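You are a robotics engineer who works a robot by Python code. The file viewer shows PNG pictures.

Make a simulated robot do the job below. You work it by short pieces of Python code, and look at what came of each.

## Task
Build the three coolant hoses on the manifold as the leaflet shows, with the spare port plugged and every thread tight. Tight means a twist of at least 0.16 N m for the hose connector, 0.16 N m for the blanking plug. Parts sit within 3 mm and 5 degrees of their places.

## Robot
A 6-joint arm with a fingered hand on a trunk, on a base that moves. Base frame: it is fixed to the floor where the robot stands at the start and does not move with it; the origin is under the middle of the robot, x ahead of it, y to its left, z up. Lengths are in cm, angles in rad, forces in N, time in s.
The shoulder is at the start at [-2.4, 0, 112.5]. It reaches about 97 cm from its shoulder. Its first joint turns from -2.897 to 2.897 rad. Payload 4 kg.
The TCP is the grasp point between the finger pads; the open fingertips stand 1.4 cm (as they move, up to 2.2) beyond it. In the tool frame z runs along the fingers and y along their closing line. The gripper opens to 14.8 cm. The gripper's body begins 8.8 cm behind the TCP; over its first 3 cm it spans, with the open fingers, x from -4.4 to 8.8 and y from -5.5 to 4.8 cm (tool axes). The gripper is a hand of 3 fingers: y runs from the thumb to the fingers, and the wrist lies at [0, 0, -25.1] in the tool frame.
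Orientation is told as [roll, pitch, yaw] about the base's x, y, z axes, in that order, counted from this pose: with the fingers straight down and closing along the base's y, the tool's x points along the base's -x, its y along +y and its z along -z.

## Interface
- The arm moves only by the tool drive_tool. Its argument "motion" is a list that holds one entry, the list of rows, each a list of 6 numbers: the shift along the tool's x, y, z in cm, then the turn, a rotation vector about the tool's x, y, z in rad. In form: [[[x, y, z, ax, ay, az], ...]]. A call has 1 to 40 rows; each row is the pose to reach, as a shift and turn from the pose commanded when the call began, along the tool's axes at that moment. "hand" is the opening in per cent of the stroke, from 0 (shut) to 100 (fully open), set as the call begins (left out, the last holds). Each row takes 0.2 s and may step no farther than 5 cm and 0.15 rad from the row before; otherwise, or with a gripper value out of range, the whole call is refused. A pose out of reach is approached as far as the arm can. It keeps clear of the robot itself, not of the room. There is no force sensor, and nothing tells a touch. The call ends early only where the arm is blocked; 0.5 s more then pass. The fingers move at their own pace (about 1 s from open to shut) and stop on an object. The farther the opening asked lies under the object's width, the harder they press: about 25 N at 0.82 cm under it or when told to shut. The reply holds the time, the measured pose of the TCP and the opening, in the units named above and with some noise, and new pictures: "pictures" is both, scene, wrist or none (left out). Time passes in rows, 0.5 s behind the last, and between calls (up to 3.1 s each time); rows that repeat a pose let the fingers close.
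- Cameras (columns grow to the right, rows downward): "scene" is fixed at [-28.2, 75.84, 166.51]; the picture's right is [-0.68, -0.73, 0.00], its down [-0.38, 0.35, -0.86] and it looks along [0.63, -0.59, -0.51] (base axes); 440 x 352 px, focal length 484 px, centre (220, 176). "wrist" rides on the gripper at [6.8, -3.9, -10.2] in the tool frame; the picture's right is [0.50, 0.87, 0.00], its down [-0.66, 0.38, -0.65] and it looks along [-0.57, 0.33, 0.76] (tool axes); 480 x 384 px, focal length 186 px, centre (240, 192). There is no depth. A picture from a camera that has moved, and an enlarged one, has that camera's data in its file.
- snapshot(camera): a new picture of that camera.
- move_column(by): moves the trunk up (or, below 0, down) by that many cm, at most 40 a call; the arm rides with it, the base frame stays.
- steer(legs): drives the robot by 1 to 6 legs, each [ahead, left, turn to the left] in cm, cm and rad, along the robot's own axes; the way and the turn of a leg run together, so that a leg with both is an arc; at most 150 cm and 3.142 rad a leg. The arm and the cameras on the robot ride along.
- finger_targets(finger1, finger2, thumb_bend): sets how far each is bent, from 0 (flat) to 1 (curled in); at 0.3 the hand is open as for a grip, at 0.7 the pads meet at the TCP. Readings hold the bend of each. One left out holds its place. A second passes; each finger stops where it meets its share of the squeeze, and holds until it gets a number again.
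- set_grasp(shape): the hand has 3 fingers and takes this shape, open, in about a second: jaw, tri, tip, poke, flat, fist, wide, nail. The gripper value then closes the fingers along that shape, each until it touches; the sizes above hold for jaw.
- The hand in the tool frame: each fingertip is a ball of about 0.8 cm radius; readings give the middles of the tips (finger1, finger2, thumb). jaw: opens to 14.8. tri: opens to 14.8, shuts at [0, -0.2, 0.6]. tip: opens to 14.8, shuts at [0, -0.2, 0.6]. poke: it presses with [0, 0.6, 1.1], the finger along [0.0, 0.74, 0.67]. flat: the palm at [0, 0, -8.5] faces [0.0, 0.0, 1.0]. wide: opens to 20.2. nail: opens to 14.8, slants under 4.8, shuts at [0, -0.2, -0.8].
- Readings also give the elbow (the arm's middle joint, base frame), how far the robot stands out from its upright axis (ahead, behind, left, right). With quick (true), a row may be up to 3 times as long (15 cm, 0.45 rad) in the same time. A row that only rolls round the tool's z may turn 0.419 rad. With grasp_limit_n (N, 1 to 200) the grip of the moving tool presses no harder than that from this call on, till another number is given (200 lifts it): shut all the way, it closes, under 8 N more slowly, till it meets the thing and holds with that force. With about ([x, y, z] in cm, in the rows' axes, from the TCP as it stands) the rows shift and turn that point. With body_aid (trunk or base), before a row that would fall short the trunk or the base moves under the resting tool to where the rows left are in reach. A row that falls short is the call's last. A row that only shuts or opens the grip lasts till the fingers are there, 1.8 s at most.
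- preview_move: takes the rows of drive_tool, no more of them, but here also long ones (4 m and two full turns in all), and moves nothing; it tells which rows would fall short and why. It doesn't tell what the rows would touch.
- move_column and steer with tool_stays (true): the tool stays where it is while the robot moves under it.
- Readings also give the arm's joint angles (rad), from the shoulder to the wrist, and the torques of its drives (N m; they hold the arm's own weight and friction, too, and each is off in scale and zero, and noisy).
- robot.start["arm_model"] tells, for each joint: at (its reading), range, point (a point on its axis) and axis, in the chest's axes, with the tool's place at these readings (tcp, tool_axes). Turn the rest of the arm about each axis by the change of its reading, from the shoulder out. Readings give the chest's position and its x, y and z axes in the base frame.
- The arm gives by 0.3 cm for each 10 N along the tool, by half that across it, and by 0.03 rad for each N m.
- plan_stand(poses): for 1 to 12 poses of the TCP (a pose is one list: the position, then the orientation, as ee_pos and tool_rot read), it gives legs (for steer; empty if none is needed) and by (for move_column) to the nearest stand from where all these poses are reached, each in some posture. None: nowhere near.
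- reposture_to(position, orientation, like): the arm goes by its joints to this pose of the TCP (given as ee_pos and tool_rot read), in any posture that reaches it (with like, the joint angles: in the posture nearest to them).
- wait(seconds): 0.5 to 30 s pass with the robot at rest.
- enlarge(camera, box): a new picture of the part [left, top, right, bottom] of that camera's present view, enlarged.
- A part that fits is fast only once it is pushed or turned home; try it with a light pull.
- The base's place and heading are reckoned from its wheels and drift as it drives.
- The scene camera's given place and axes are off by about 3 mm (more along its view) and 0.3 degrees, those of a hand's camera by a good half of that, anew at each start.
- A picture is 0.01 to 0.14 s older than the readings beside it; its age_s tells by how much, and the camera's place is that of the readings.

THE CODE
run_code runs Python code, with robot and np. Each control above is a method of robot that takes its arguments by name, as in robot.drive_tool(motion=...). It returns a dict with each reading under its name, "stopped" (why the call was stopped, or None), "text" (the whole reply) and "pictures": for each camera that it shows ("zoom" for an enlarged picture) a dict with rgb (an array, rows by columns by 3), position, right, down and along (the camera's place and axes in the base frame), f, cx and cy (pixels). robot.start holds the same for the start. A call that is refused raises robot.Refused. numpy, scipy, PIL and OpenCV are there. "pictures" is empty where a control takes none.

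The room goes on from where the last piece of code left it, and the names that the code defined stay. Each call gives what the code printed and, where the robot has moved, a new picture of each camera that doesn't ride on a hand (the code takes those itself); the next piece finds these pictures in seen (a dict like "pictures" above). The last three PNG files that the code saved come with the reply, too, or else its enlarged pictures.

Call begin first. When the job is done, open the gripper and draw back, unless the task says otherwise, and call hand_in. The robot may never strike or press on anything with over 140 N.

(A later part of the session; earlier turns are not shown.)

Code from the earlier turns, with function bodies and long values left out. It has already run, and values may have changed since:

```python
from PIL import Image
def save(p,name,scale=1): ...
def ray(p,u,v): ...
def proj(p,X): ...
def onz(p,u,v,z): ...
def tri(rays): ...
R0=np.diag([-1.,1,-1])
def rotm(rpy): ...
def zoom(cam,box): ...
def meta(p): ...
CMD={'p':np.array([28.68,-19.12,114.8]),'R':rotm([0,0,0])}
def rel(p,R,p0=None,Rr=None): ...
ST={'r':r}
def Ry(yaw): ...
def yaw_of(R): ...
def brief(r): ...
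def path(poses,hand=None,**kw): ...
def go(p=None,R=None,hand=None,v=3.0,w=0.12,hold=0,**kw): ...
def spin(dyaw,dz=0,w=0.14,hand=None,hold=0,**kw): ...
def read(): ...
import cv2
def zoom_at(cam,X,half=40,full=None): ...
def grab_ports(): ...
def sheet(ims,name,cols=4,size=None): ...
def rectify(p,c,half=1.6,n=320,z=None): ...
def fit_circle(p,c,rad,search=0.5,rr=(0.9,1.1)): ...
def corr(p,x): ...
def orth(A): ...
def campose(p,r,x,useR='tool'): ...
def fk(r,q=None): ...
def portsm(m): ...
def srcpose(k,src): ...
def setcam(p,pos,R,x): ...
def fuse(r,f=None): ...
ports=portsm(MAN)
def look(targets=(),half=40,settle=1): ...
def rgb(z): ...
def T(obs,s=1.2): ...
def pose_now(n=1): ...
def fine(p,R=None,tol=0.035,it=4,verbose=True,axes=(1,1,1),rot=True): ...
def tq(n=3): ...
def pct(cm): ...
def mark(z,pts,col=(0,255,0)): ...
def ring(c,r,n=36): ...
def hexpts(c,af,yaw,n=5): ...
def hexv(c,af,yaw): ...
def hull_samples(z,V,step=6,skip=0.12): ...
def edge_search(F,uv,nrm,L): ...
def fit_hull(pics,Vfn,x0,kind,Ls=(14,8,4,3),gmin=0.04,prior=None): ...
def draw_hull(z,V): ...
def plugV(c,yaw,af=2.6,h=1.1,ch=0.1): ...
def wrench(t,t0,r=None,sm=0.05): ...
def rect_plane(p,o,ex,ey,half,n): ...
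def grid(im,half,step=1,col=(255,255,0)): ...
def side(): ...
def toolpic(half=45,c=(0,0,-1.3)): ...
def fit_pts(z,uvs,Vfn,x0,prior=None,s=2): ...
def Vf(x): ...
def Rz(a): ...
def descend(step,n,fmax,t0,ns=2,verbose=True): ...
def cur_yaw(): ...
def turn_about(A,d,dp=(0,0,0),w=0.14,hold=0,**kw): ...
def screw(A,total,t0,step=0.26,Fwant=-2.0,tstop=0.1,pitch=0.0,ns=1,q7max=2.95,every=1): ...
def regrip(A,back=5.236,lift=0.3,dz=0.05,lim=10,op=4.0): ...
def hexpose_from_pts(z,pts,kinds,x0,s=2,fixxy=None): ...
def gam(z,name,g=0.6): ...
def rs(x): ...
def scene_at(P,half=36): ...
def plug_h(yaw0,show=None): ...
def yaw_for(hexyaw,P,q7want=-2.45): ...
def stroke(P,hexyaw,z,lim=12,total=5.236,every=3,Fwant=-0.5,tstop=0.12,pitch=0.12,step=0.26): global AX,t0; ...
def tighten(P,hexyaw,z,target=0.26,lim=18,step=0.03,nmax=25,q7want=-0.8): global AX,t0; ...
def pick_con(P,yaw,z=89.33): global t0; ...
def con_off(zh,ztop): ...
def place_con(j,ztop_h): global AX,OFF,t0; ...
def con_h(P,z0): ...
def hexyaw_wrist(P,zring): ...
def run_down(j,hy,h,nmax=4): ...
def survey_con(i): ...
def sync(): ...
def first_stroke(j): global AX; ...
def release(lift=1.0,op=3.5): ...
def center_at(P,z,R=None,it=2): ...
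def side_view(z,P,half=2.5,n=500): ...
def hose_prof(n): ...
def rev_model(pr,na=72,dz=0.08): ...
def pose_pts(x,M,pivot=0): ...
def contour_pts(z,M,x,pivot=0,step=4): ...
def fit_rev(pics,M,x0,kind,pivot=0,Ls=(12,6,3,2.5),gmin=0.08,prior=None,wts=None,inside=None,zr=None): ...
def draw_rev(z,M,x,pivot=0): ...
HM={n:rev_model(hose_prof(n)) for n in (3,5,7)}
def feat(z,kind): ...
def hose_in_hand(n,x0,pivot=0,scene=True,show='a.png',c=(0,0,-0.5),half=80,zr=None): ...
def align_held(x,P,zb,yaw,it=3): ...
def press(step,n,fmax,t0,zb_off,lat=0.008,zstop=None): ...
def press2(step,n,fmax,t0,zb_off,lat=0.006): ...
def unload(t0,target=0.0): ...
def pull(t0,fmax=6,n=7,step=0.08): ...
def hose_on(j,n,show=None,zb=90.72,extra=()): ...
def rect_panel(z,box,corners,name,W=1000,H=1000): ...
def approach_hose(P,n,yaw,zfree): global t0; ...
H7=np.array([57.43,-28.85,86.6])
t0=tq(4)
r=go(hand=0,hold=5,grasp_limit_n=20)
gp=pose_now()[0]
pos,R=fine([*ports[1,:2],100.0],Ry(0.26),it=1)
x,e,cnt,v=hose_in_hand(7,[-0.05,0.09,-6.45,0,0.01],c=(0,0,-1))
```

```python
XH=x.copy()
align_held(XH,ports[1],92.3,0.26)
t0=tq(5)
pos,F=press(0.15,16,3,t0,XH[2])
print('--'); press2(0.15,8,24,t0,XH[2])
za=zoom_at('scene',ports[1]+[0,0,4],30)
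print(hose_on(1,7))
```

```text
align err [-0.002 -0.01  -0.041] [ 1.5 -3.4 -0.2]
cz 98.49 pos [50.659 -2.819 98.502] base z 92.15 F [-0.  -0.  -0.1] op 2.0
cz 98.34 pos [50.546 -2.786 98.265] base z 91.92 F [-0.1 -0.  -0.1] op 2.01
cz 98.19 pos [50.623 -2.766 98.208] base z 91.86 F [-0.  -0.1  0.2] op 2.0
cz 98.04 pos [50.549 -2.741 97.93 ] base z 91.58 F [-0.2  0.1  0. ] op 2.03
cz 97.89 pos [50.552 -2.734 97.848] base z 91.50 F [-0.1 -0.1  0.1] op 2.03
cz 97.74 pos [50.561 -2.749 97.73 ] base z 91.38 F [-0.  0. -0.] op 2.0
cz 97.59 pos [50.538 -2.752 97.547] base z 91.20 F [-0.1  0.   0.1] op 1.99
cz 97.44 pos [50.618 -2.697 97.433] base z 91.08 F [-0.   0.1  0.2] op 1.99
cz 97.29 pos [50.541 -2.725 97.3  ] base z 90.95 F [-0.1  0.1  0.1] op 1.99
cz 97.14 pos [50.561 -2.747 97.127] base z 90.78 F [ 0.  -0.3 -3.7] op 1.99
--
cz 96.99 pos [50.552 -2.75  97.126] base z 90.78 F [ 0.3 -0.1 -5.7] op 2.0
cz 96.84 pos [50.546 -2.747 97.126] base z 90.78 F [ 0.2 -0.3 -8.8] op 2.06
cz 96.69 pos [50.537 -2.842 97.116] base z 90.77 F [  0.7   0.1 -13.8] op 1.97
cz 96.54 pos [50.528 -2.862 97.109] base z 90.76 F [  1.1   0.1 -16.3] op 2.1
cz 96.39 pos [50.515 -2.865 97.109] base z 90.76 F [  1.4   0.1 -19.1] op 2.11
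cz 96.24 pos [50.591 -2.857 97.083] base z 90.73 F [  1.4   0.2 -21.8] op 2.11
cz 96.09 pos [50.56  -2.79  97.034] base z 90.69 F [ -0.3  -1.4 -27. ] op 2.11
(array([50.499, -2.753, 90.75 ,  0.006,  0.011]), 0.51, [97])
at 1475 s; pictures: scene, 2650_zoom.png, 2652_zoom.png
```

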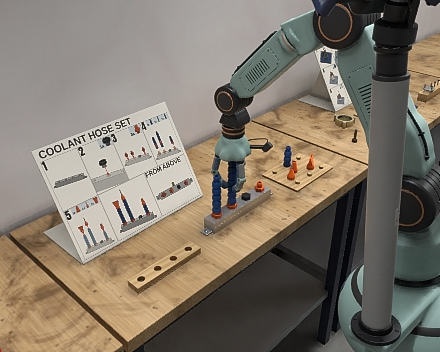

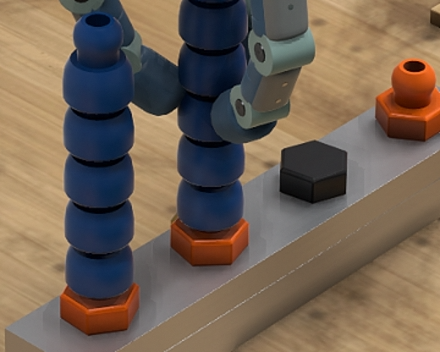

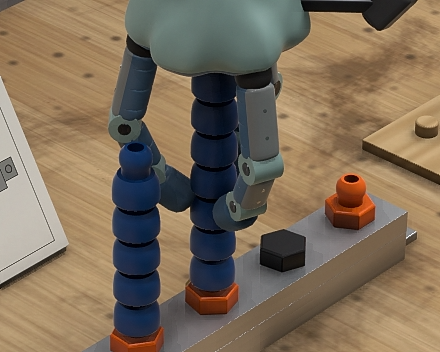

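```python
unload(t0); ok=pull(t0,fmax=5.5); print(ok); print(hose_on(1,7))
```

```text
unloaded 97.18 [50.442 -2.833 97.09 ] [ 0.3  0.  -0.2]
pull cz 97.26 pos [50.444 -2.807 97.089] F [0.4 0.2 2.5] op 2.13
pull cz 97.34 pos [50.444 -2.807 97.089] F [0.6 0.1 2.3] op 2.13
pull cz 97.42 pos [50.423 -2.808 97.111] F [-1.4 -1.7  5.3] op 2.11
pull cz 97.50 pos [50.486 -2.803 97.157] F [ 0.8 -0.4  8.6] op 2.08
True
(array([50.501, -2.751, 90.757,  0.001,  0.007]), 0.48, [94])
at 1489 s; pictures: scene, 2684_zoom.png
```

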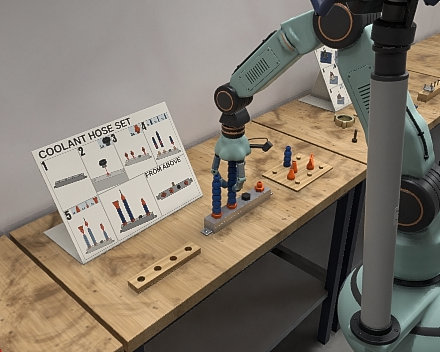

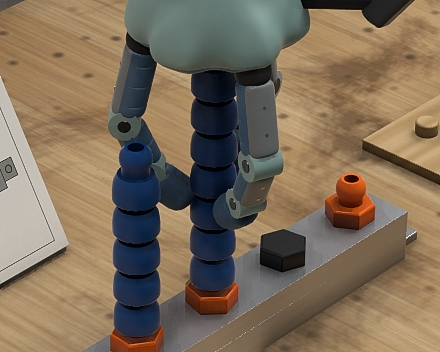

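```python
unload(t0)
go(hand=pct(4.2),hold=4,grasp_limit_n=200)
go(CMD['p']+[0,0,15],v=1.2); sync()
print(hose_on(1,7,'b.png'),hose_on(0,5))
H3=approach_hose(np.array([57.82,-35.39,86.6]),3,-0.87,112)
```

```text
unloaded 97.18 [50.441 -2.817 97.096] [ 0.4  0.1 -0.2]
sync [-0.024 -0.015 -0.09 ] [ 5.6 -4.  -2.7]
(array([50.503, -2.749, 90.773, -0.002,  0.004]), 0.48, [140]) (array([50.164,  3.242, 90.778, -0.003,  0.003]), 0.06, [108])
sync [-0.059 -0.206  0.114] [-0.9 -0.7  3.7]
[ 57.68  -35.329  86.579   0.      0.   ] 1.05 [103, 59] [ 57.832 -35.349  96.459]
at 1507 s; pictures: scene, b.png, a.png
```

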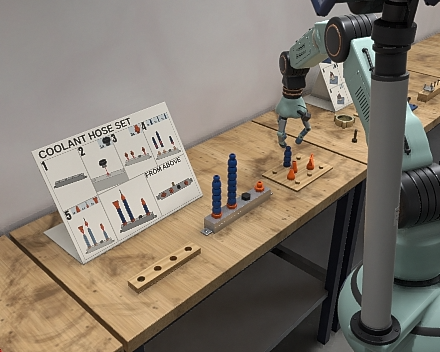

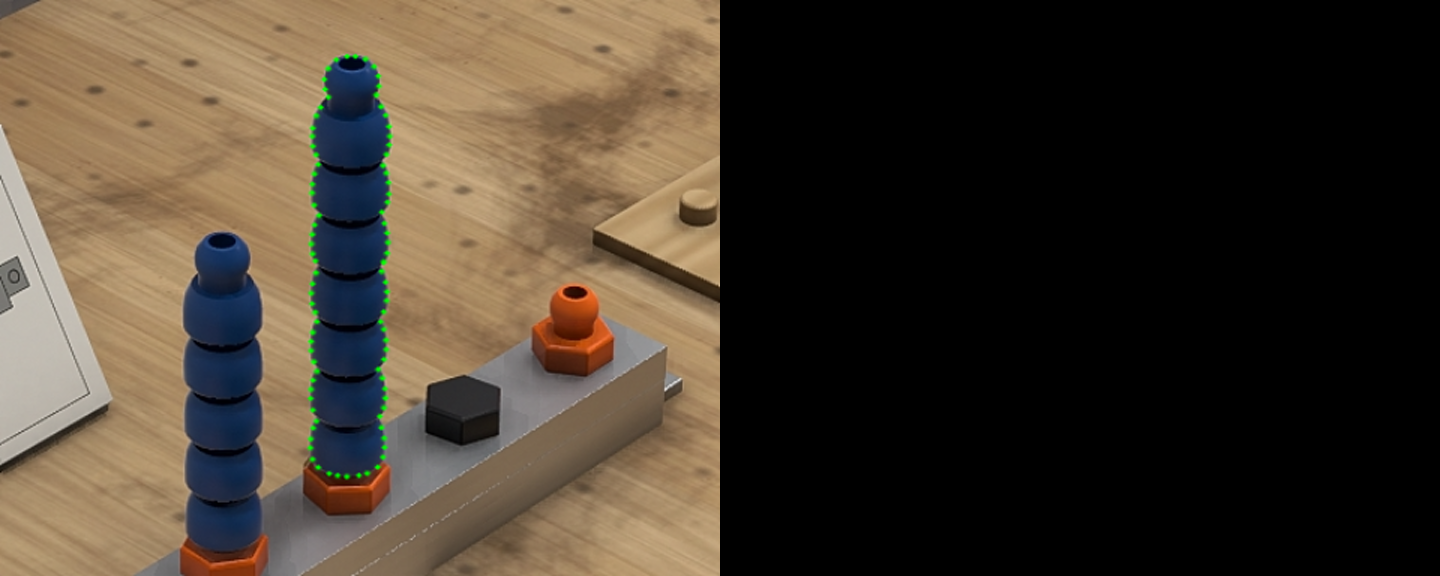

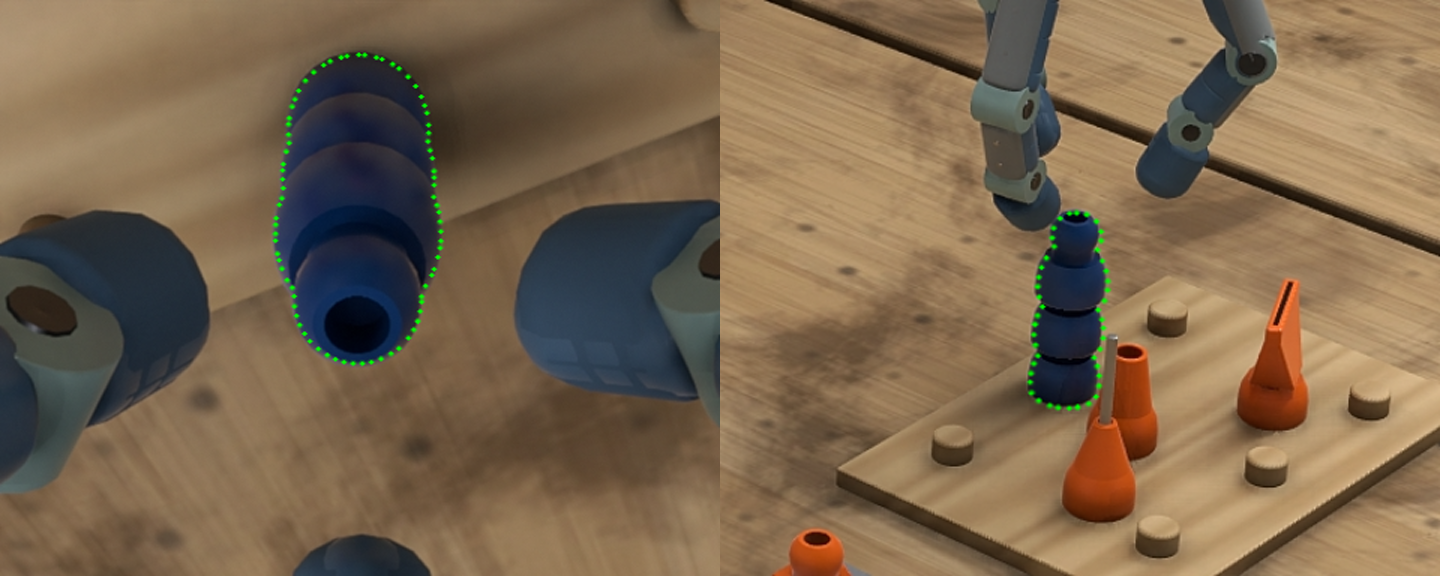

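```python
H3=np.array([57.74,-35.35,86.6])
pos=pose_now()[0]
go(CMD['p']+[*(H3[:2]-pos[:2]),-3],v=1.0,hand=pct(3.6))
go([*CMD['p'][:2],90.5],v=0.8); 
save(zoom_at('scene',H3+[0,0,3],30),'b.png',2)
t0=tq(3)
go([*CMD['p'][:2],89.3],v=0.4); print(wrench(tq(2),t0)[:3])
pos,R=fine([*H3[:2],89.1],Ry(-0.87),it=2)
t0=tq(4)
x,e,cnt,v=hose_in_hand(3,[0,0,-2.5,0,0],scene=False,show='c.png'); print('before grip',x,e,cnt)
```

```text
[ 0.055 -0.028 -0.084]
  err [ 0.118 -0.005 -0.128] [-0.7 -2.1 -2.6]
  err [-0.08   0.044 -0.105] [-0.3 -1.5 -2.9]
  err [ 0.017 -0.065  0.034] [-0.5 -1.9 -2.7]
before grip [ 0.05  -0.041 -2.486 -0.012  0.02 ] 0.27 [58]
at 1518 s; pictures: scene, b.png, c.png
```

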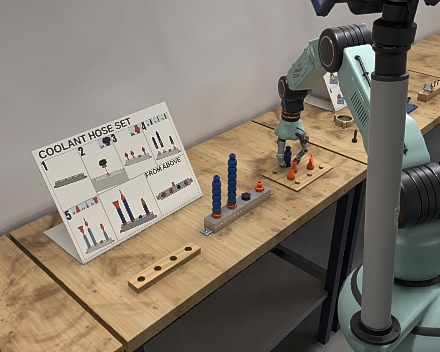

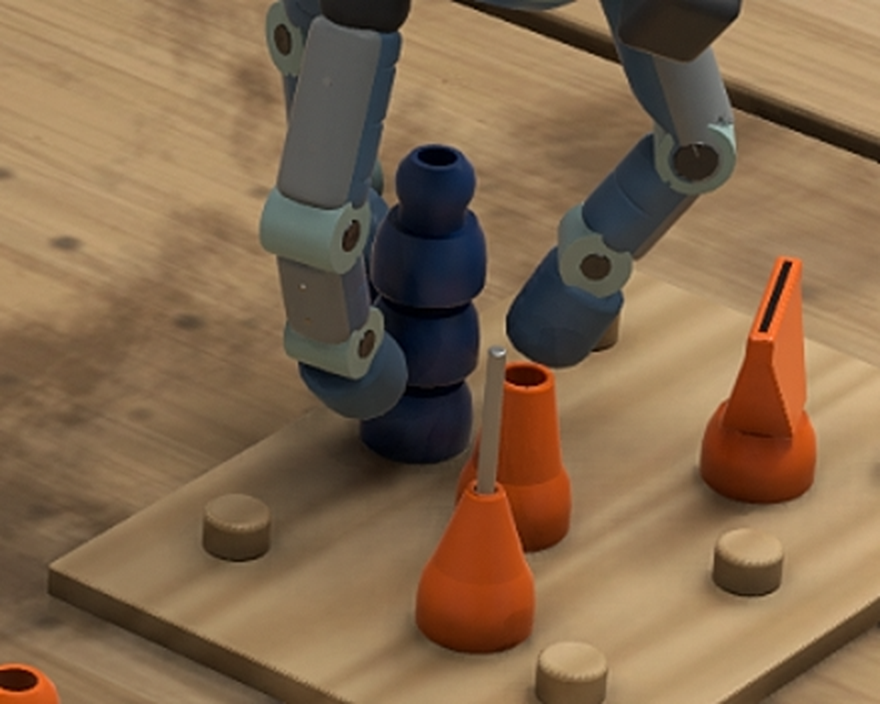

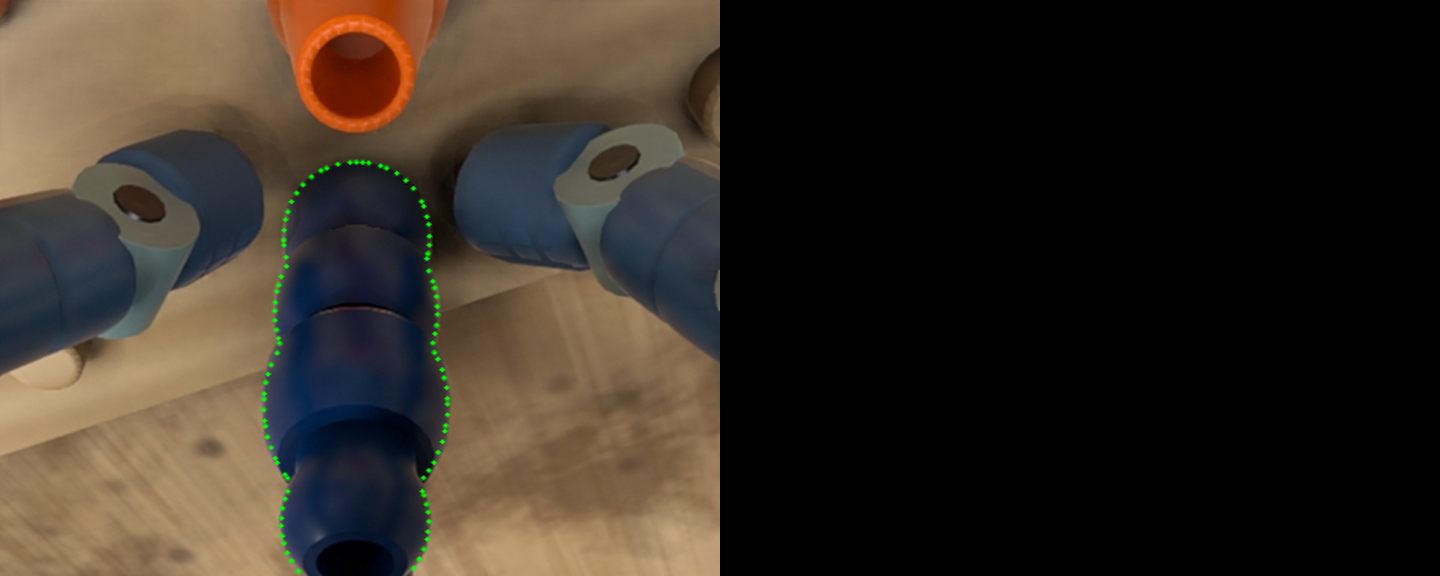

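```python
r=go(hand=0,hold=6,grasp_limit_n=6); print(brief(r),r['fingertips'])
r=go(hand=0,hold=4,grasp_limit_n=25); print(brief(r),r['fingertips']); gp=pose_now()[0]; print(gp,wrench(tq(),t0))
for dz in (0.3,0.4,0.6,1.2):
    go(CMD['p']+[0,0,dz],v=0.2); print(pose_now()[0],wrench(tq(2),t0)[:3],ST['r']['opening'])
x,e,cnt,v=hose_in_hand(3,[0,0,-2.48,0,0],scene=True); print(x,e,cnt)
```

```text
t1521.1 p[57.82, -35.2, 89.03] rot[-0.002, 0.002, -0.868] op2.22 q7 -1.215 tq[0.54, -21.9, -0.07, -8.99, 0.08, 0.15, 0.13] stop:None [[1.47, 0.75, 0.66], [-1.63, 0.97, 0.62], [-0.02, -1.88, 0.44]]
t1522.2 p[57.82, -35.2, 89.03] rot[-0.002, 0.002, -0.868] op2.22 q7 -1.215 tq[0.41, -21.91, -0.17, -8.96, 0.08, 0.15, 0.13] stop:None [[1.42, 0.76, 0.49], [-1.54, 0.86, 0.49], [0.04, -1.72, 0.53]]
[ 57.723 -35.29   89.06 ] [-0.088  0.067  0.324  0.    -0.003  0.005]
[ 57.645 -35.345  89.34 ] [-0.113 -0.004  0.244] 2.22
[ 57.732 -35.314  89.738] [-0.022 -0.011  0.168] 2.22
[ 57.677 -35.246  90.363] [ 0.026 -0.002  0.198] 2.22
[ 57.729 -35.428  91.519] [ 0.073 -0.061  0.064] 2.22
[ 0.038 -0.036 -2.361 -0.003  0.032] 0.64 [53, 46]
at 1534 s; pictures: scene, a.png
```

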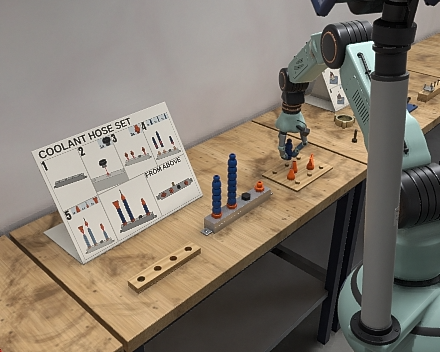

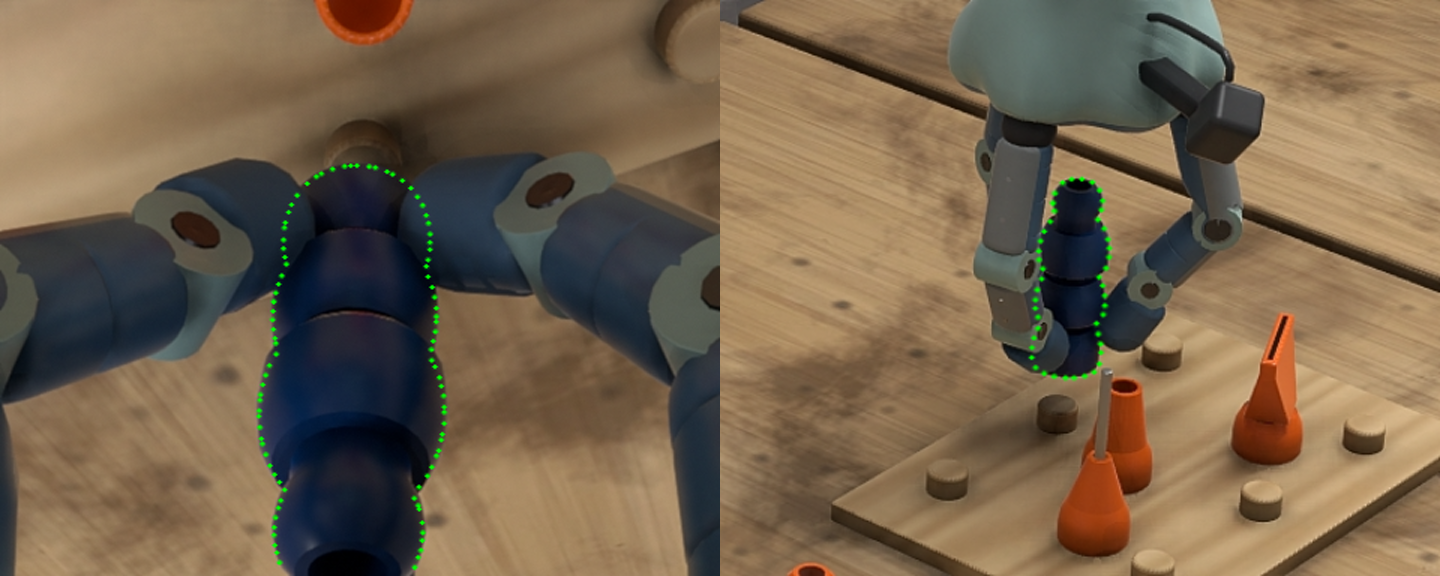

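```python
go([*CMD['p'][:2],100],v=1.5)
go([56,-30,100],Ry(0.82),v=2.0)
go([*ports[3,:2],100],Ry(0.82),v=2.0); sync()
go([*ports[3,:2],96],Ry(0.82),v=1.0)
pos,R=fine([*ports[3,:2],96.0],Ry(0.82),it=1)
x,e,cnt,v=hose_in_hand(3,[0.04,-0.04,-2.42,0,0.03]); print(x,e,cnt,v['pos'],brief(ST['r']))
```

```text
sync [ 0.039  0.215 -0.023] [ 5.5  5.6 -4.8]
  err [ 0.024 -0.033  0.063] [-0.  -0.4  4.4]
  err [ 0.008 -0.033 -0.01 ] [ 6.1 -5.3 -4.7]
[-0.031 -0.09  -2.318 -0.025  0.036] 0.53 [66, 55] [ 51.164 -14.69   96.074] t1545.3 p[51.19, -14.78, 96.15] rot[0.0, 0.009, 0.824] op2.29 q7 -2.525 tq[-0.58, -16.22, -0.25, -8.42, 0.05, 0.1, 0.12] stop:None
at 1545 s; pictures: scene, a.png
```

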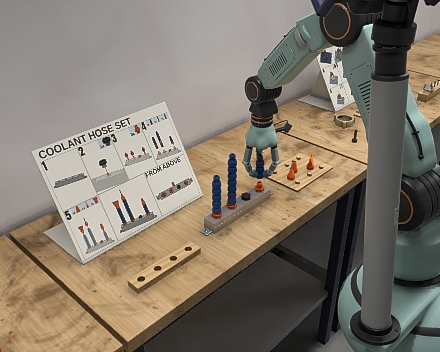

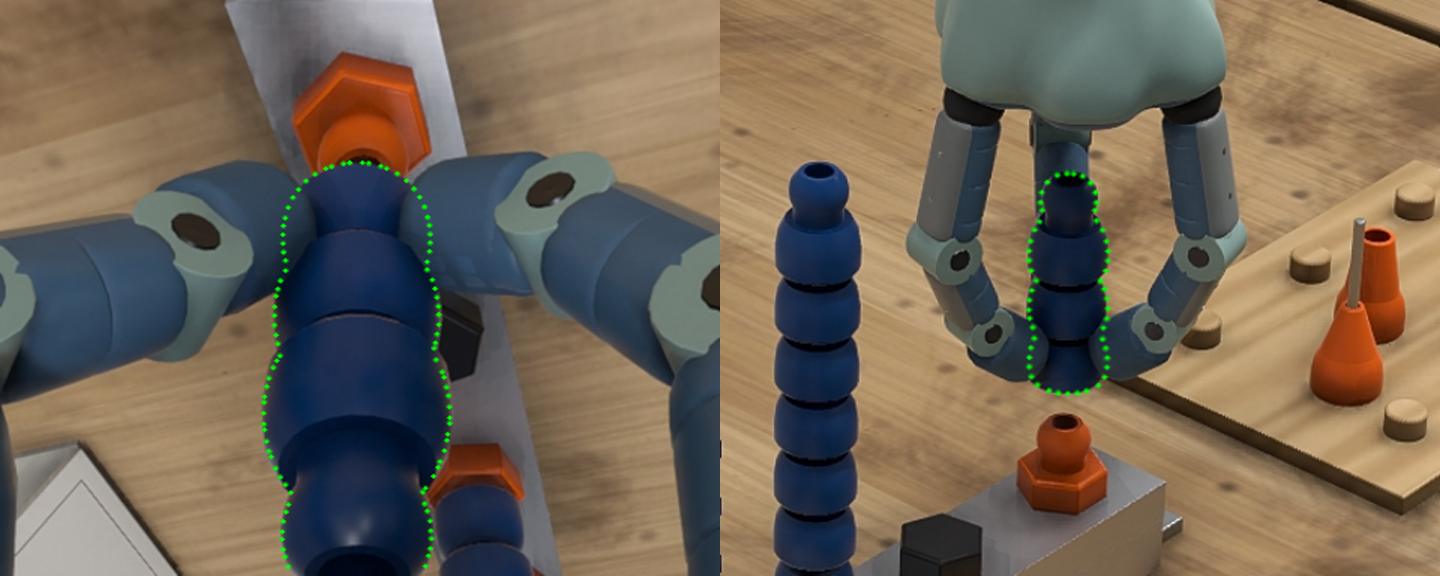

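```python
XH=x.copy()
align_held(XH,ports[3],92.3,0.82)
x,e,cnt,v=hose_in_hand(3,XH,show=None); print(x,e,cnt)
t0=tq(5)
pos,F=press(0.15,16,3,t0,XH[2])
print('--'); press2(0.15,6,15,t0,XH[2])
x,e,cnt,v=hose_in_hand(3,XH); print(x,e,cnt)
print(hose_on(3,3))
```

```text
align err [-0.015 -0.015  0.019] [3.1 1.  5.9]
[-0.022 -0.07  -2.313 -0.02   0.033] 0.5 [68, 54]
cz 94.43 pos [ 51.141 -14.727  94.477] base z 92.16 F [ 0.1 -0.   0.1] op 2.22
cz 94.28 pos [ 51.135 -14.76   94.16 ] base z 91.84 F [-0.  -0.1  0.2] op 2.21
cz 94.13 pos [ 51.155 -14.817  94.146] base z 91.83 F [-0.  -0.1  0.2] op 2.21
cz 93.98 pos [ 51.139 -14.743  94.006] base z 91.69 F [-0.  0.  0.] op 2.21
cz 93.83 pos [ 51.016 -14.741  93.784] base z 91.47 F [-0.1 -0.1  0.1] op 2.21
cz 93.68 pos [ 51.068 -14.795  93.698] base z 91.38 F [-0.   0.1 -0. ] op 2.25
cz 93.53 pos [ 51.113 -14.746  93.485] base z 91.17 F [-0.1  0.   0.4] op 2.25
cz 93.38 pos [ 51.024 -14.805  93.342] base z 91.02 F [-0.6 -1.3  0.3] op 2.25
cz 93.23 pos [ 51.1   -14.828  93.309] base z 90.99 F [ 0.5 -0.9 -0.3] op 2.25
cz 93.08 pos [ 51.093 -14.8    93.077] base z 90.76 F [-0.1  0.1 -0.7] op 2.23
cz 92.93 pos [ 51.109 -14.757  93.084] base z 90.77 F [-1.3 -0.3 -6. ] op 2.23
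--
cz 92.78 pos [ 51.263 -14.827  93.187] base z 90.87 F [-0.7 -0.1 -7.8] op 2.25
cz 92.63 pos [ 51.297 -14.883  93.132] base z 90.81 F [  1.8  -1.6 -13.4] op 2.25
cz 92.48 pos [ 51.128 -14.854  93.046] base z 90.73 F [ -0.2  -3.6 -16. ] op 2.26
[-0.063 -0.044 -2.221 -0.037  0.064] 0.51 [59, 57]
(array([ 51.178, -14.732,  90.74 ,   0.014,   0.012]), 0.48, [53])
at 1576 s; pictures: scene, a.png
```

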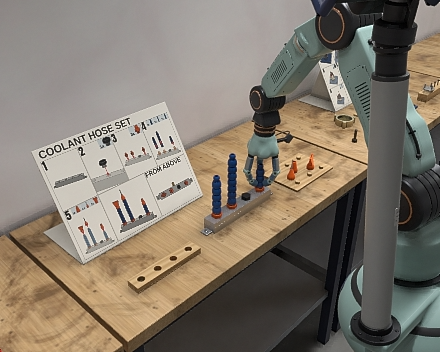

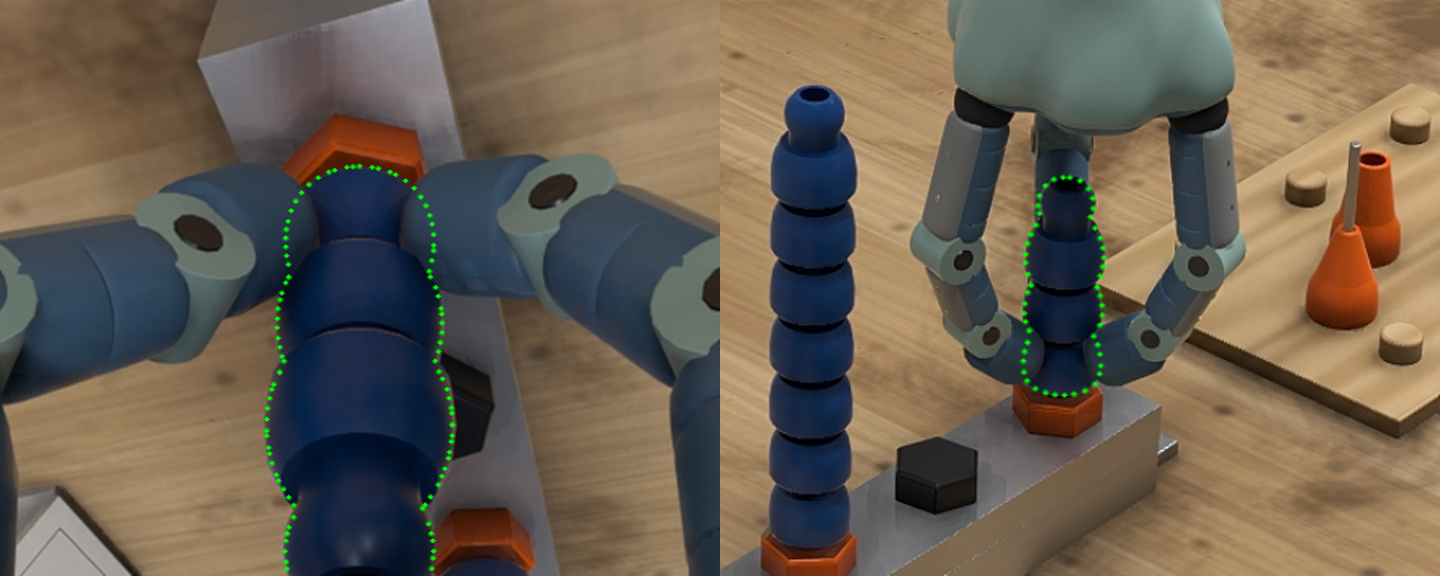

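```python
unload(t0); ok=pull(t0,fmax=5.5); print(ok); print(hose_on(3,3))
```

```text
unloaded 93.06 [ 51.112 -14.785  93.226] [-0.6 -0.6 -0.5]
pull cz 93.14 pos [ 51.112 -14.785  93.226] F [-0.6 -0.6 -1. ] op 2.29
pull cz 93.22 pos [ 51.046 -14.74   93.259] F [ 0.8 -0.3  2.6] op 2.31
pull cz 93.30 pos [ 51.128 -14.772  93.243] F [ 3.  -1.8  5.5] op 2.3
True
(array([ 51.176, -14.733,  90.754,   0.005,   0.014]), 0.44, [52])
at 1588 s; pictures: scene, 2888_zoom.png
```

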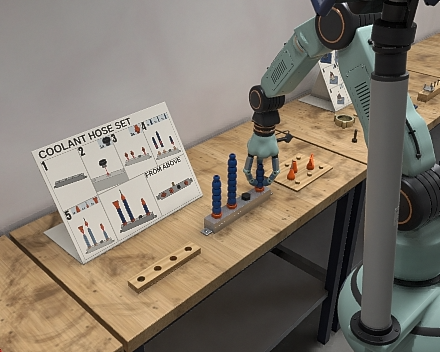

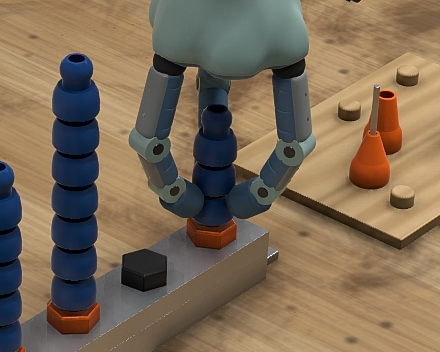

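```python
unload(t0)
go(hand=pct(4.5),hold=4,grasp_limit_n=200)
go(CMD['p']+[0,0,9],v=1.0); sync(); go(CMD['p'],Ry(0.82))
print(hose_on(3,3))
go([52.5,-35,101],Ry(0.82),hand=100)
NT=[np.array([51.6,-30.1,89.5]),np.array([53.8,-34,88.5]),np.array([52,-39.8,89])]
NV=[]
for yw in (0.82,-0.5,-2.1,-3.6):
    go([52.5,-35.5,100],Ry(yw),w=0.14); NV.append(look(NT,44)); print(brief(ST['r']))
sheet([rgb(v['z'][j]) for j in range(3) for v in NV],'a.png',4,(400,320))
top=np.mean([rectify(v['full'],[53,-35.5,87.4],10,1000).astype(float) for v in NV[1:2]],0).astype(np.uint8)
Image.fromarray(grid(top,10)).save('b.png')
```

```text
unloaded 93.14 [ 51.151 -14.769  93.241] [2.9 1.3 1. ]
sync [-0.07  -0.02   0.069] [-5.4  3.9  4. ]
(array([ 51.177, -14.733,  90.759,  -0.004,   0.003]), 0.49, [71])
t1598.8 p[52.63, -35.51, 99.94] rot[-0.001, -0.005, 0.817] op14.82 q7 -2.955 tq[0.26, -19.05, -0.22, -9.37, 0.08, 0.06, 0.16] stop:None
t1601.6 p[52.54, -35.55, 99.89] rot[-0.003, -0.008, -0.503] op14.82 q7 -1.63 tq[0.24, -18.51, -0.15, -9.59, 0.07, 0.13, 0.09] stop:None
t1604.8 p[52.53, -35.56, 99.91] rot[0.004, 0.0, -2.1] op14.82 q7 -0.033 tq[0.36, -18.68, -0.16, -9.54, 0.11, 0.12, 0.08] stop:None
t1607.8 p[52.58, -35.44, 99.96] rot[-0.001, 0.004, 2.679] op14.82 q7 1.47 tq[0.32, -18.87, -0.18, -9.56, 0.11, 0.06, 0.08] stop:None
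at 1608 s; pictures: scene, a.png, b.png
```

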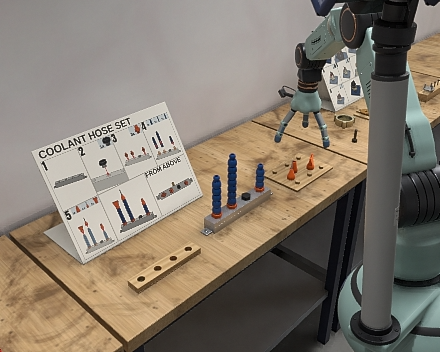

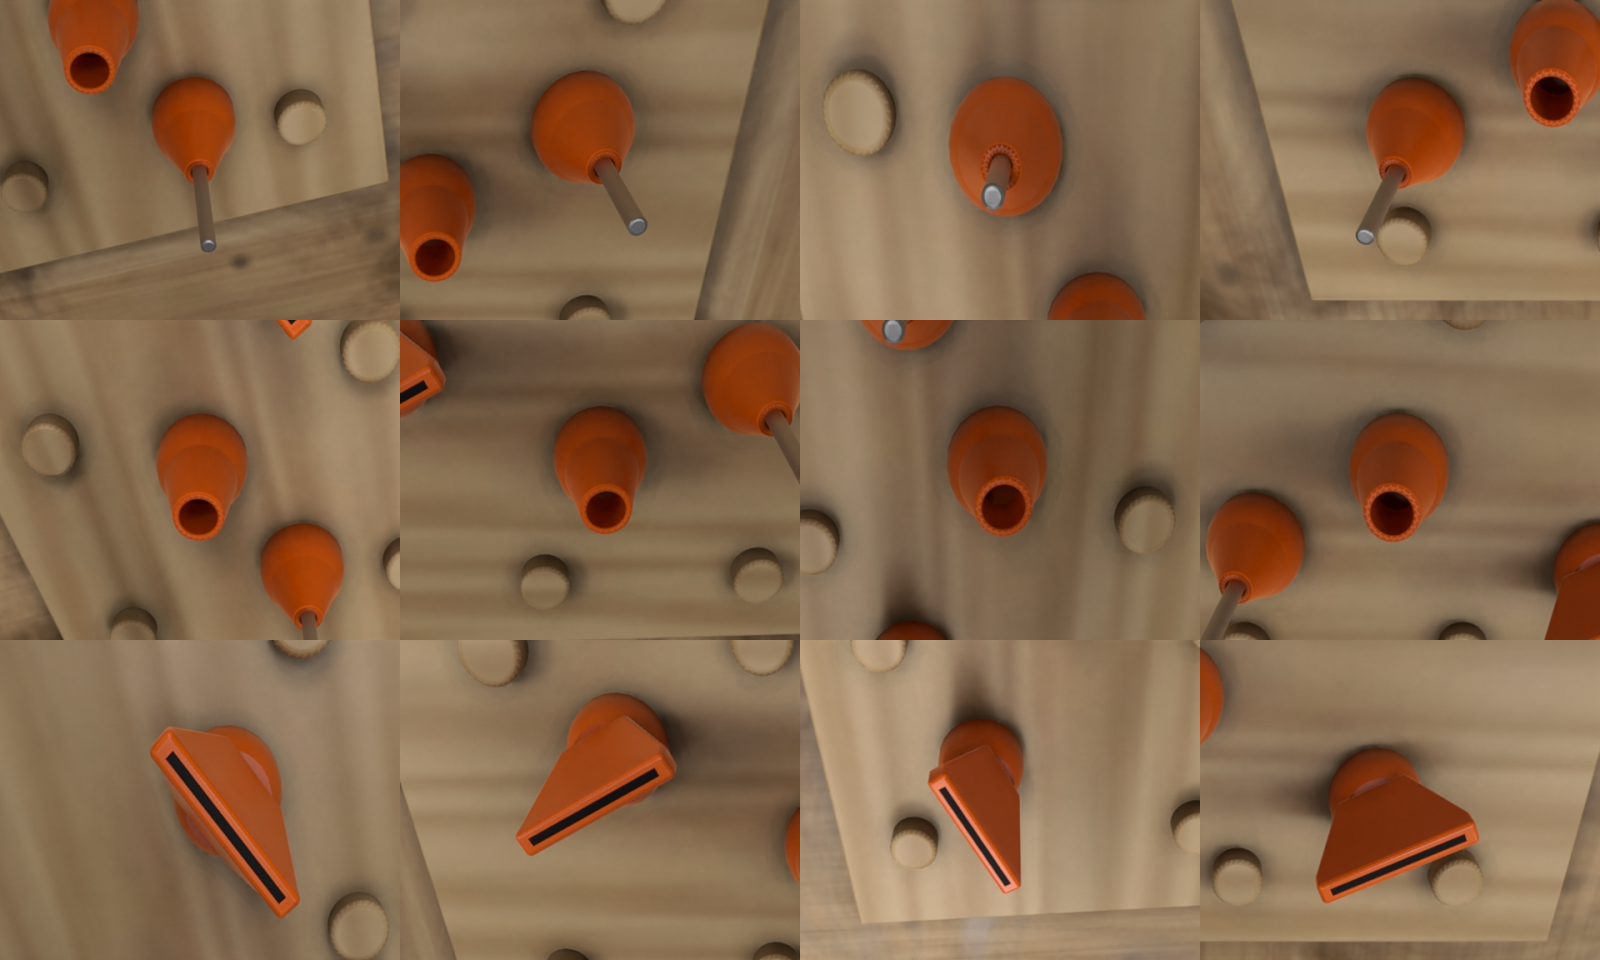

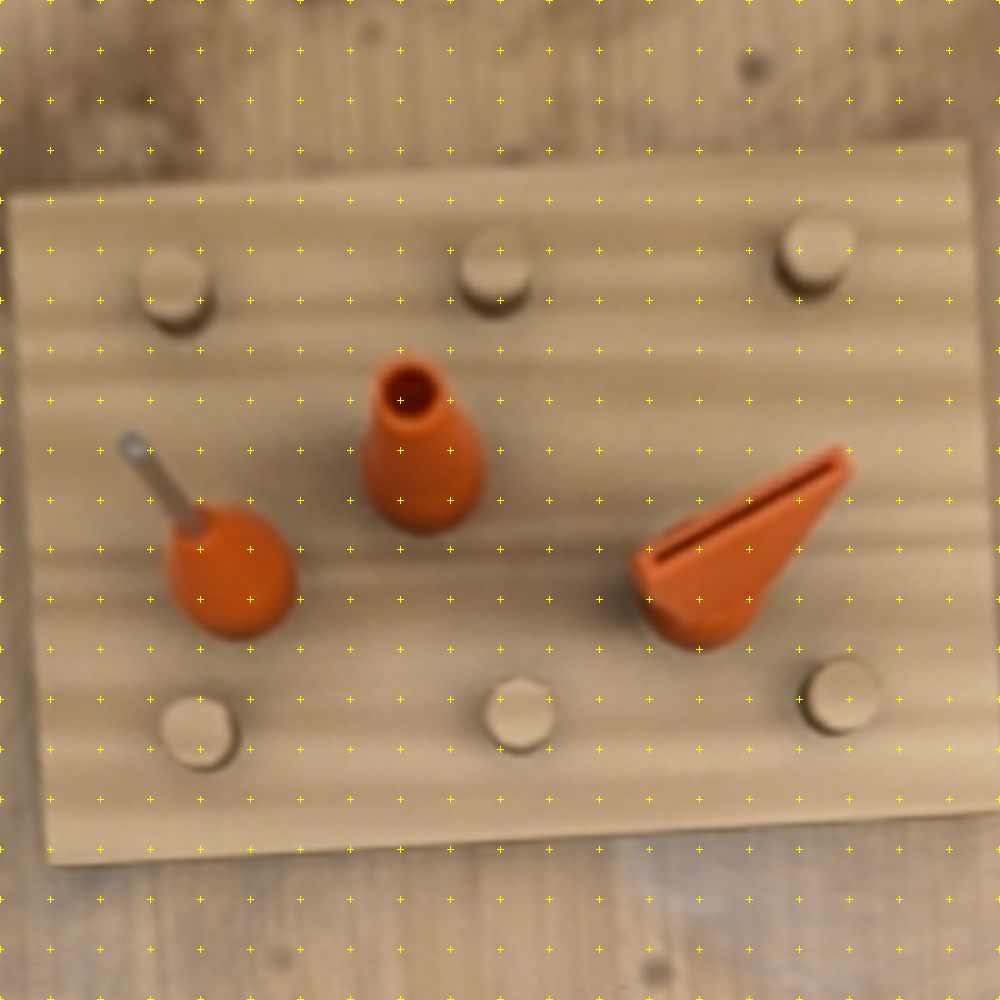

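```python
ends=[[(169,115),(283,262)],[(257,133),(131,199)],[(143,150),(207,244)],[(266,197),(131,251)]]
A=[];Bq=[]
for v,e in zip(NV,ends):
    z=v['z'][2]; P=[onz(z,u*1.2,w_*1.2,91.3) for u,w_ in e]; i=int(P[0][0]<P[1][0])
    A.append(ray(z,*np.array(e[i])*1.2)); Bq.append(ray(z,*np.array(e[1-i])*1.2))
a,ea=tri(A); b,eb=tri(Bq); print(a,ea,b,eb,(a+b)/2,np.linalg.norm(a-b),np.degrees(np.arctan2(*(a-b)[[1,0]])))
print('needle',T([(NV[k]['z'][0],u) for k,u in enumerate([(208,246),(237,227),(193,196),(165,237)])]))
print('round',T([(NV[k]['z'][1],u) for k,u in enumerate([(197,196),(206,190),(204,188),(192,195)])]))
SOCK=[(0,1.19),(0.15,1.23),(0.4,1.255),(0.7,1.24),(1.0,1.19),(1.3,1.1)]
NM={'nr':rev_model(SOCK+[(1.5,0.98),(3.9,0.62)]),'nn':rev_model(SOCK+[(1.4,1.05),(3.5,0.42)])}
def flat_model(H=4.9):
    M=list(rev_model(SOCK+[(1.6,0.95)]))
    def rect(z,a,b):
        t=np.linspace(0,1,18,endpoint=False); C=np.array([(a,b),(-a,b),(-a,-b),(a,-b),(a,b)])
        P=np.vstack([C[k]+t[:,None]*(C[k+1]-C[k]) for k in range(4)]); return np.c_[P,np.full(72,z)]
    for t in np.linspace(0,1,30): M.append(rect(1.61+t*(H-0.5-1.61),0.95+t*1.05,0.75-t*0.46))
    for t in np.linspace(0.1,1,6): M.append(rect(H-0.5+0.5*t,2.0,0.29))
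    return np.array(M)
NM['nf']=flat_model(4.9)
NP={};ims=[]
for j,(k,x0) in enumerate((('nn',[51.55,-30.15,86.6,0,0]),('nr',[53.7,-34,86.6,0,0]),('nf',[*((a+b)/2)[:2],86.6,0,0,np.arctan2(*(a-b)[[1,0]])]))):
    zsn=scene_at(NT[j],24); pics=[zsn]+[v['z'][j] for v in NV]
    x,e,cnt=fit_rev(pics,NM[k],x0,'orange',wts=[1,1,1,1,1],inside=0.7,gmin=0.1,prior=lambda x:[x[3]*3000,x[4]*3000]); print(k,x,e,cnt); NP[k]=x
    ims+=[cv2.resize(draw_rev(z,NM[k],x),(400,320)) for z in pics[:4]]
sheet(ims,'a.png',4)
```

```text
[ 52.178 -41.099  91.117] [0.017, 0.032, 0.028, 0.015] [ 50.605 -38.093  91.223] [0.043, 0.011, 0.054, 0.046] [ 51.392 -39.596  91.17 ] 3.394650987059005 -62.36761192214507
needle (array([ 51.614, -30.071,  93.36 ]), [0.02, 0.019, 0.028, 0.039])
round (array([ 53.777, -33.952,  90.366]), [0.041, 0.012, 0.041, 0.057])
nn [ 51.642 -30.085  86.578   0.      0.   ] 0.77 [48, 44, 27, 76, 61]
nr [ 53.781 -33.934  86.469   0.     -0.   ] 0.97 [38, 65, 69, 53, 55]
nf [ 51.387 -39.63   86.182  -0.006   0.     -1.069] 0.84 [38, 94, 114, 86, 88]
at 1608 s; pictures: a.png
```

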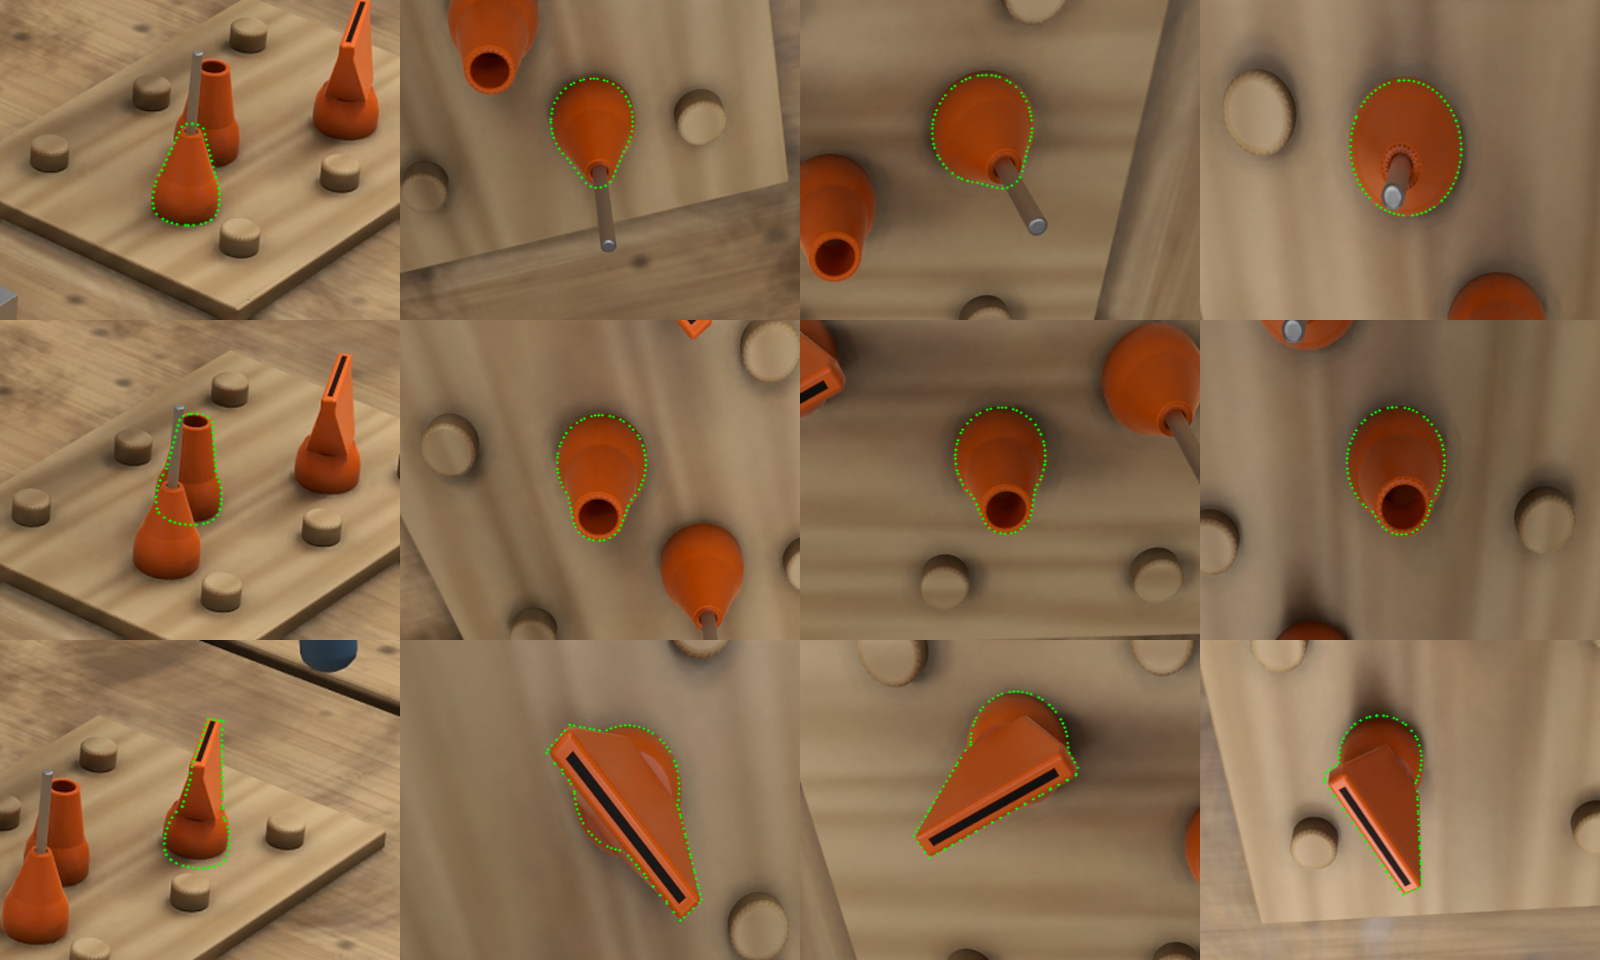

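```python
def flat_model(H=4.6):
    M=list(rev_model(SOCK+[(1.6,0.95)]))
    def rect(z,a,b):
        t=np.linspace(0,1,18,endpoint=False); C=np.array([(a,b),(-a,b),(-a,-b),(a,-b),(a,b)])
        P=np.vstack([C[k]+t[:,None]*(C[k+1]-C[k]) for k in range(4)]); return np.c_[P,np.full(72,z)]
    for t in np.linspace(0,1,30): M.append(rect(1.61+t*(H-0.5-1.61),0.95+t*1.0,0.75-t*0.47))
    for t in np.linspace(0.1,1,6): M.append(rect(H-0.5+0.5*t,1.95,0.28))
    return np.array(M)
NM['nf']=flat_model(); NM['nr']=rev_model(SOCK+[(1.5,0.98),(3.8,0.62)])
def part_in_hand(k,x0,scene=True,show='a.png',half=60,c=(0,0,0.3),zw=30,tilt=0):
    zw_,zh,v=toolpic(half,c=c); pics=[zh]; wts=[1]
    if scene:
        Rw=v['R']@R0.T; zsn=scene_at(v['pos']+Rw@(np.array(x0[:3])+[0,0,2]),30)
        q=dict(zsn); q['position']=Rw.T@(zsn['position']-v['pos'])
        for kk in ('right','down','along'): q[kk]=Rw.T@zsn[kk]
        pics.append(q); wts.append(1.0)
    x,e,cnt=fit_rev(pics,NM[k],x0,'orange',wts=wts,inside=0.7,gmin=0.1,Ls=(12,6,3,2.5),prior=lambda x:[(x[2]-x0[2])*zw,x[3]*tilt,x[4]*tilt])
    if show: sheet([cv2.resize(draw_rev(z,NM[k],x),(480,384)) for z in pics],show,2,(720,576))
    v['zh']=zh; v['zw']=zw_; v['pics']=pics
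    return x,e,cnt,v
NF=np.array([51.39,-39.61,86.58]); yn=-0.038
sync(); spin((yn-cur_yaw())%(2*np.pi),w=0.145)
go([*NF[:2],96],Ry(yn),hand=pct(4.6),v=1.5); go([*NF[:2],93.6],v=1.0)
pos,R=fine([*NF[:2],93.6],Ry(yn),it=2)
x,e,cnt,v=part_in_hand('nf',[0,0,86.58-pos[2],0,0,-1.085-yn],scene=False,c=(0,0,-4),tilt=3000,zw=300); print(x,e,cnt,v['pos'],v['pos']+Rz(yn)@x[:3])
```

```text
sync [0.019 0.028 0.062] [-1.8 -3.4 -3.1]
  err [ 0.179  0.148 -0.052] [-1.5 -4.   1. ]
  err [-0.094  0.088  0.105] [3.4 1.9 1.2]
  err [-0.016 -0.073  0.081] [2.7 2.7 0.6]
[-0.063  0.038 -6.939 -0.     0.    -1.039] 0.5 [141] [ 51.406 -39.54   93.519] [ 51.345 -39.499  86.58 ]
at 1620 s; pictures: scene, a.png
```

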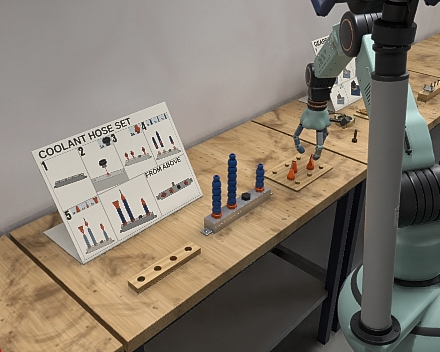

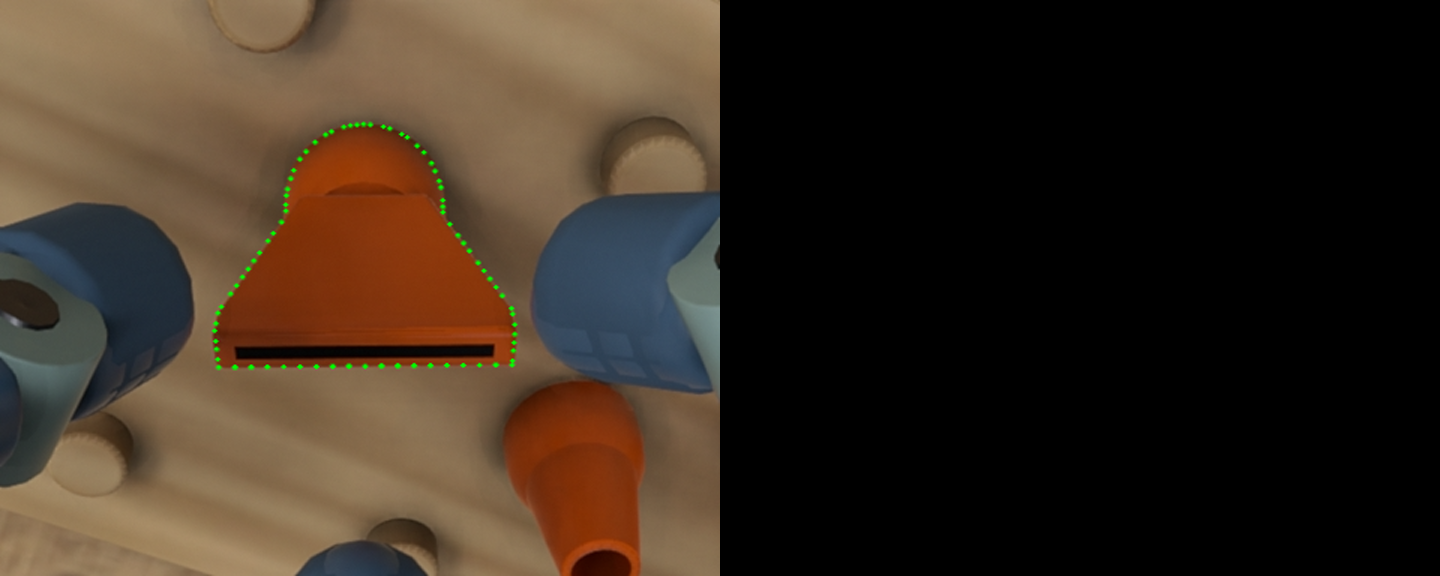

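```python
NF=np.array([51.37,-39.56,86.58])
go(CMD['p']+[-0.03,0,-3.9],v=0.6)
go(hand=pct(3.4),hold=2)
pos,R=fine([*NF[:2],89.2],Ry(yn),it=1)
t0=tq(4)
go(CMD['p']+[0,0,88.6-pos[2]],v=0.3)
pos,F=descend(0.1,6,0.7,t0)
go(CMD['p']+[0,0,0.06])
x,e,cnt,v=part_in_hand('nf',[0,0,-1.68,0,0,-1.04],scene=False,tilt=3000,zw=100); print(x,e,cnt,v['pos'],wrench(tq(2),t0)[:3])
save(zoom_at('scene',NF+[0,0,3],30),'b.png',2)
```

```text
err [ 0.028  0.029 -0.546] [3.4 3.  1.4]
  err [-0.043 -0.073 -0.12 ] [3.7 2.8 0.7]
88.49 [ 51.422 -39.479  88.464] [-0.13   0.043  0.285  0.014] 3.29
88.39 [ 51.403 -39.425  88.429] [ 0.237  0.161 -2.629  0.019] 3.66
[ 0.021 -0.158 -1.815 -0.     0.    -1.038] 0.43 [177] [ 51.376 -39.446  88.445] [-0.08  -0.136 -3.048]
at 1632 s; pictures: scene, a.png, b.png
```

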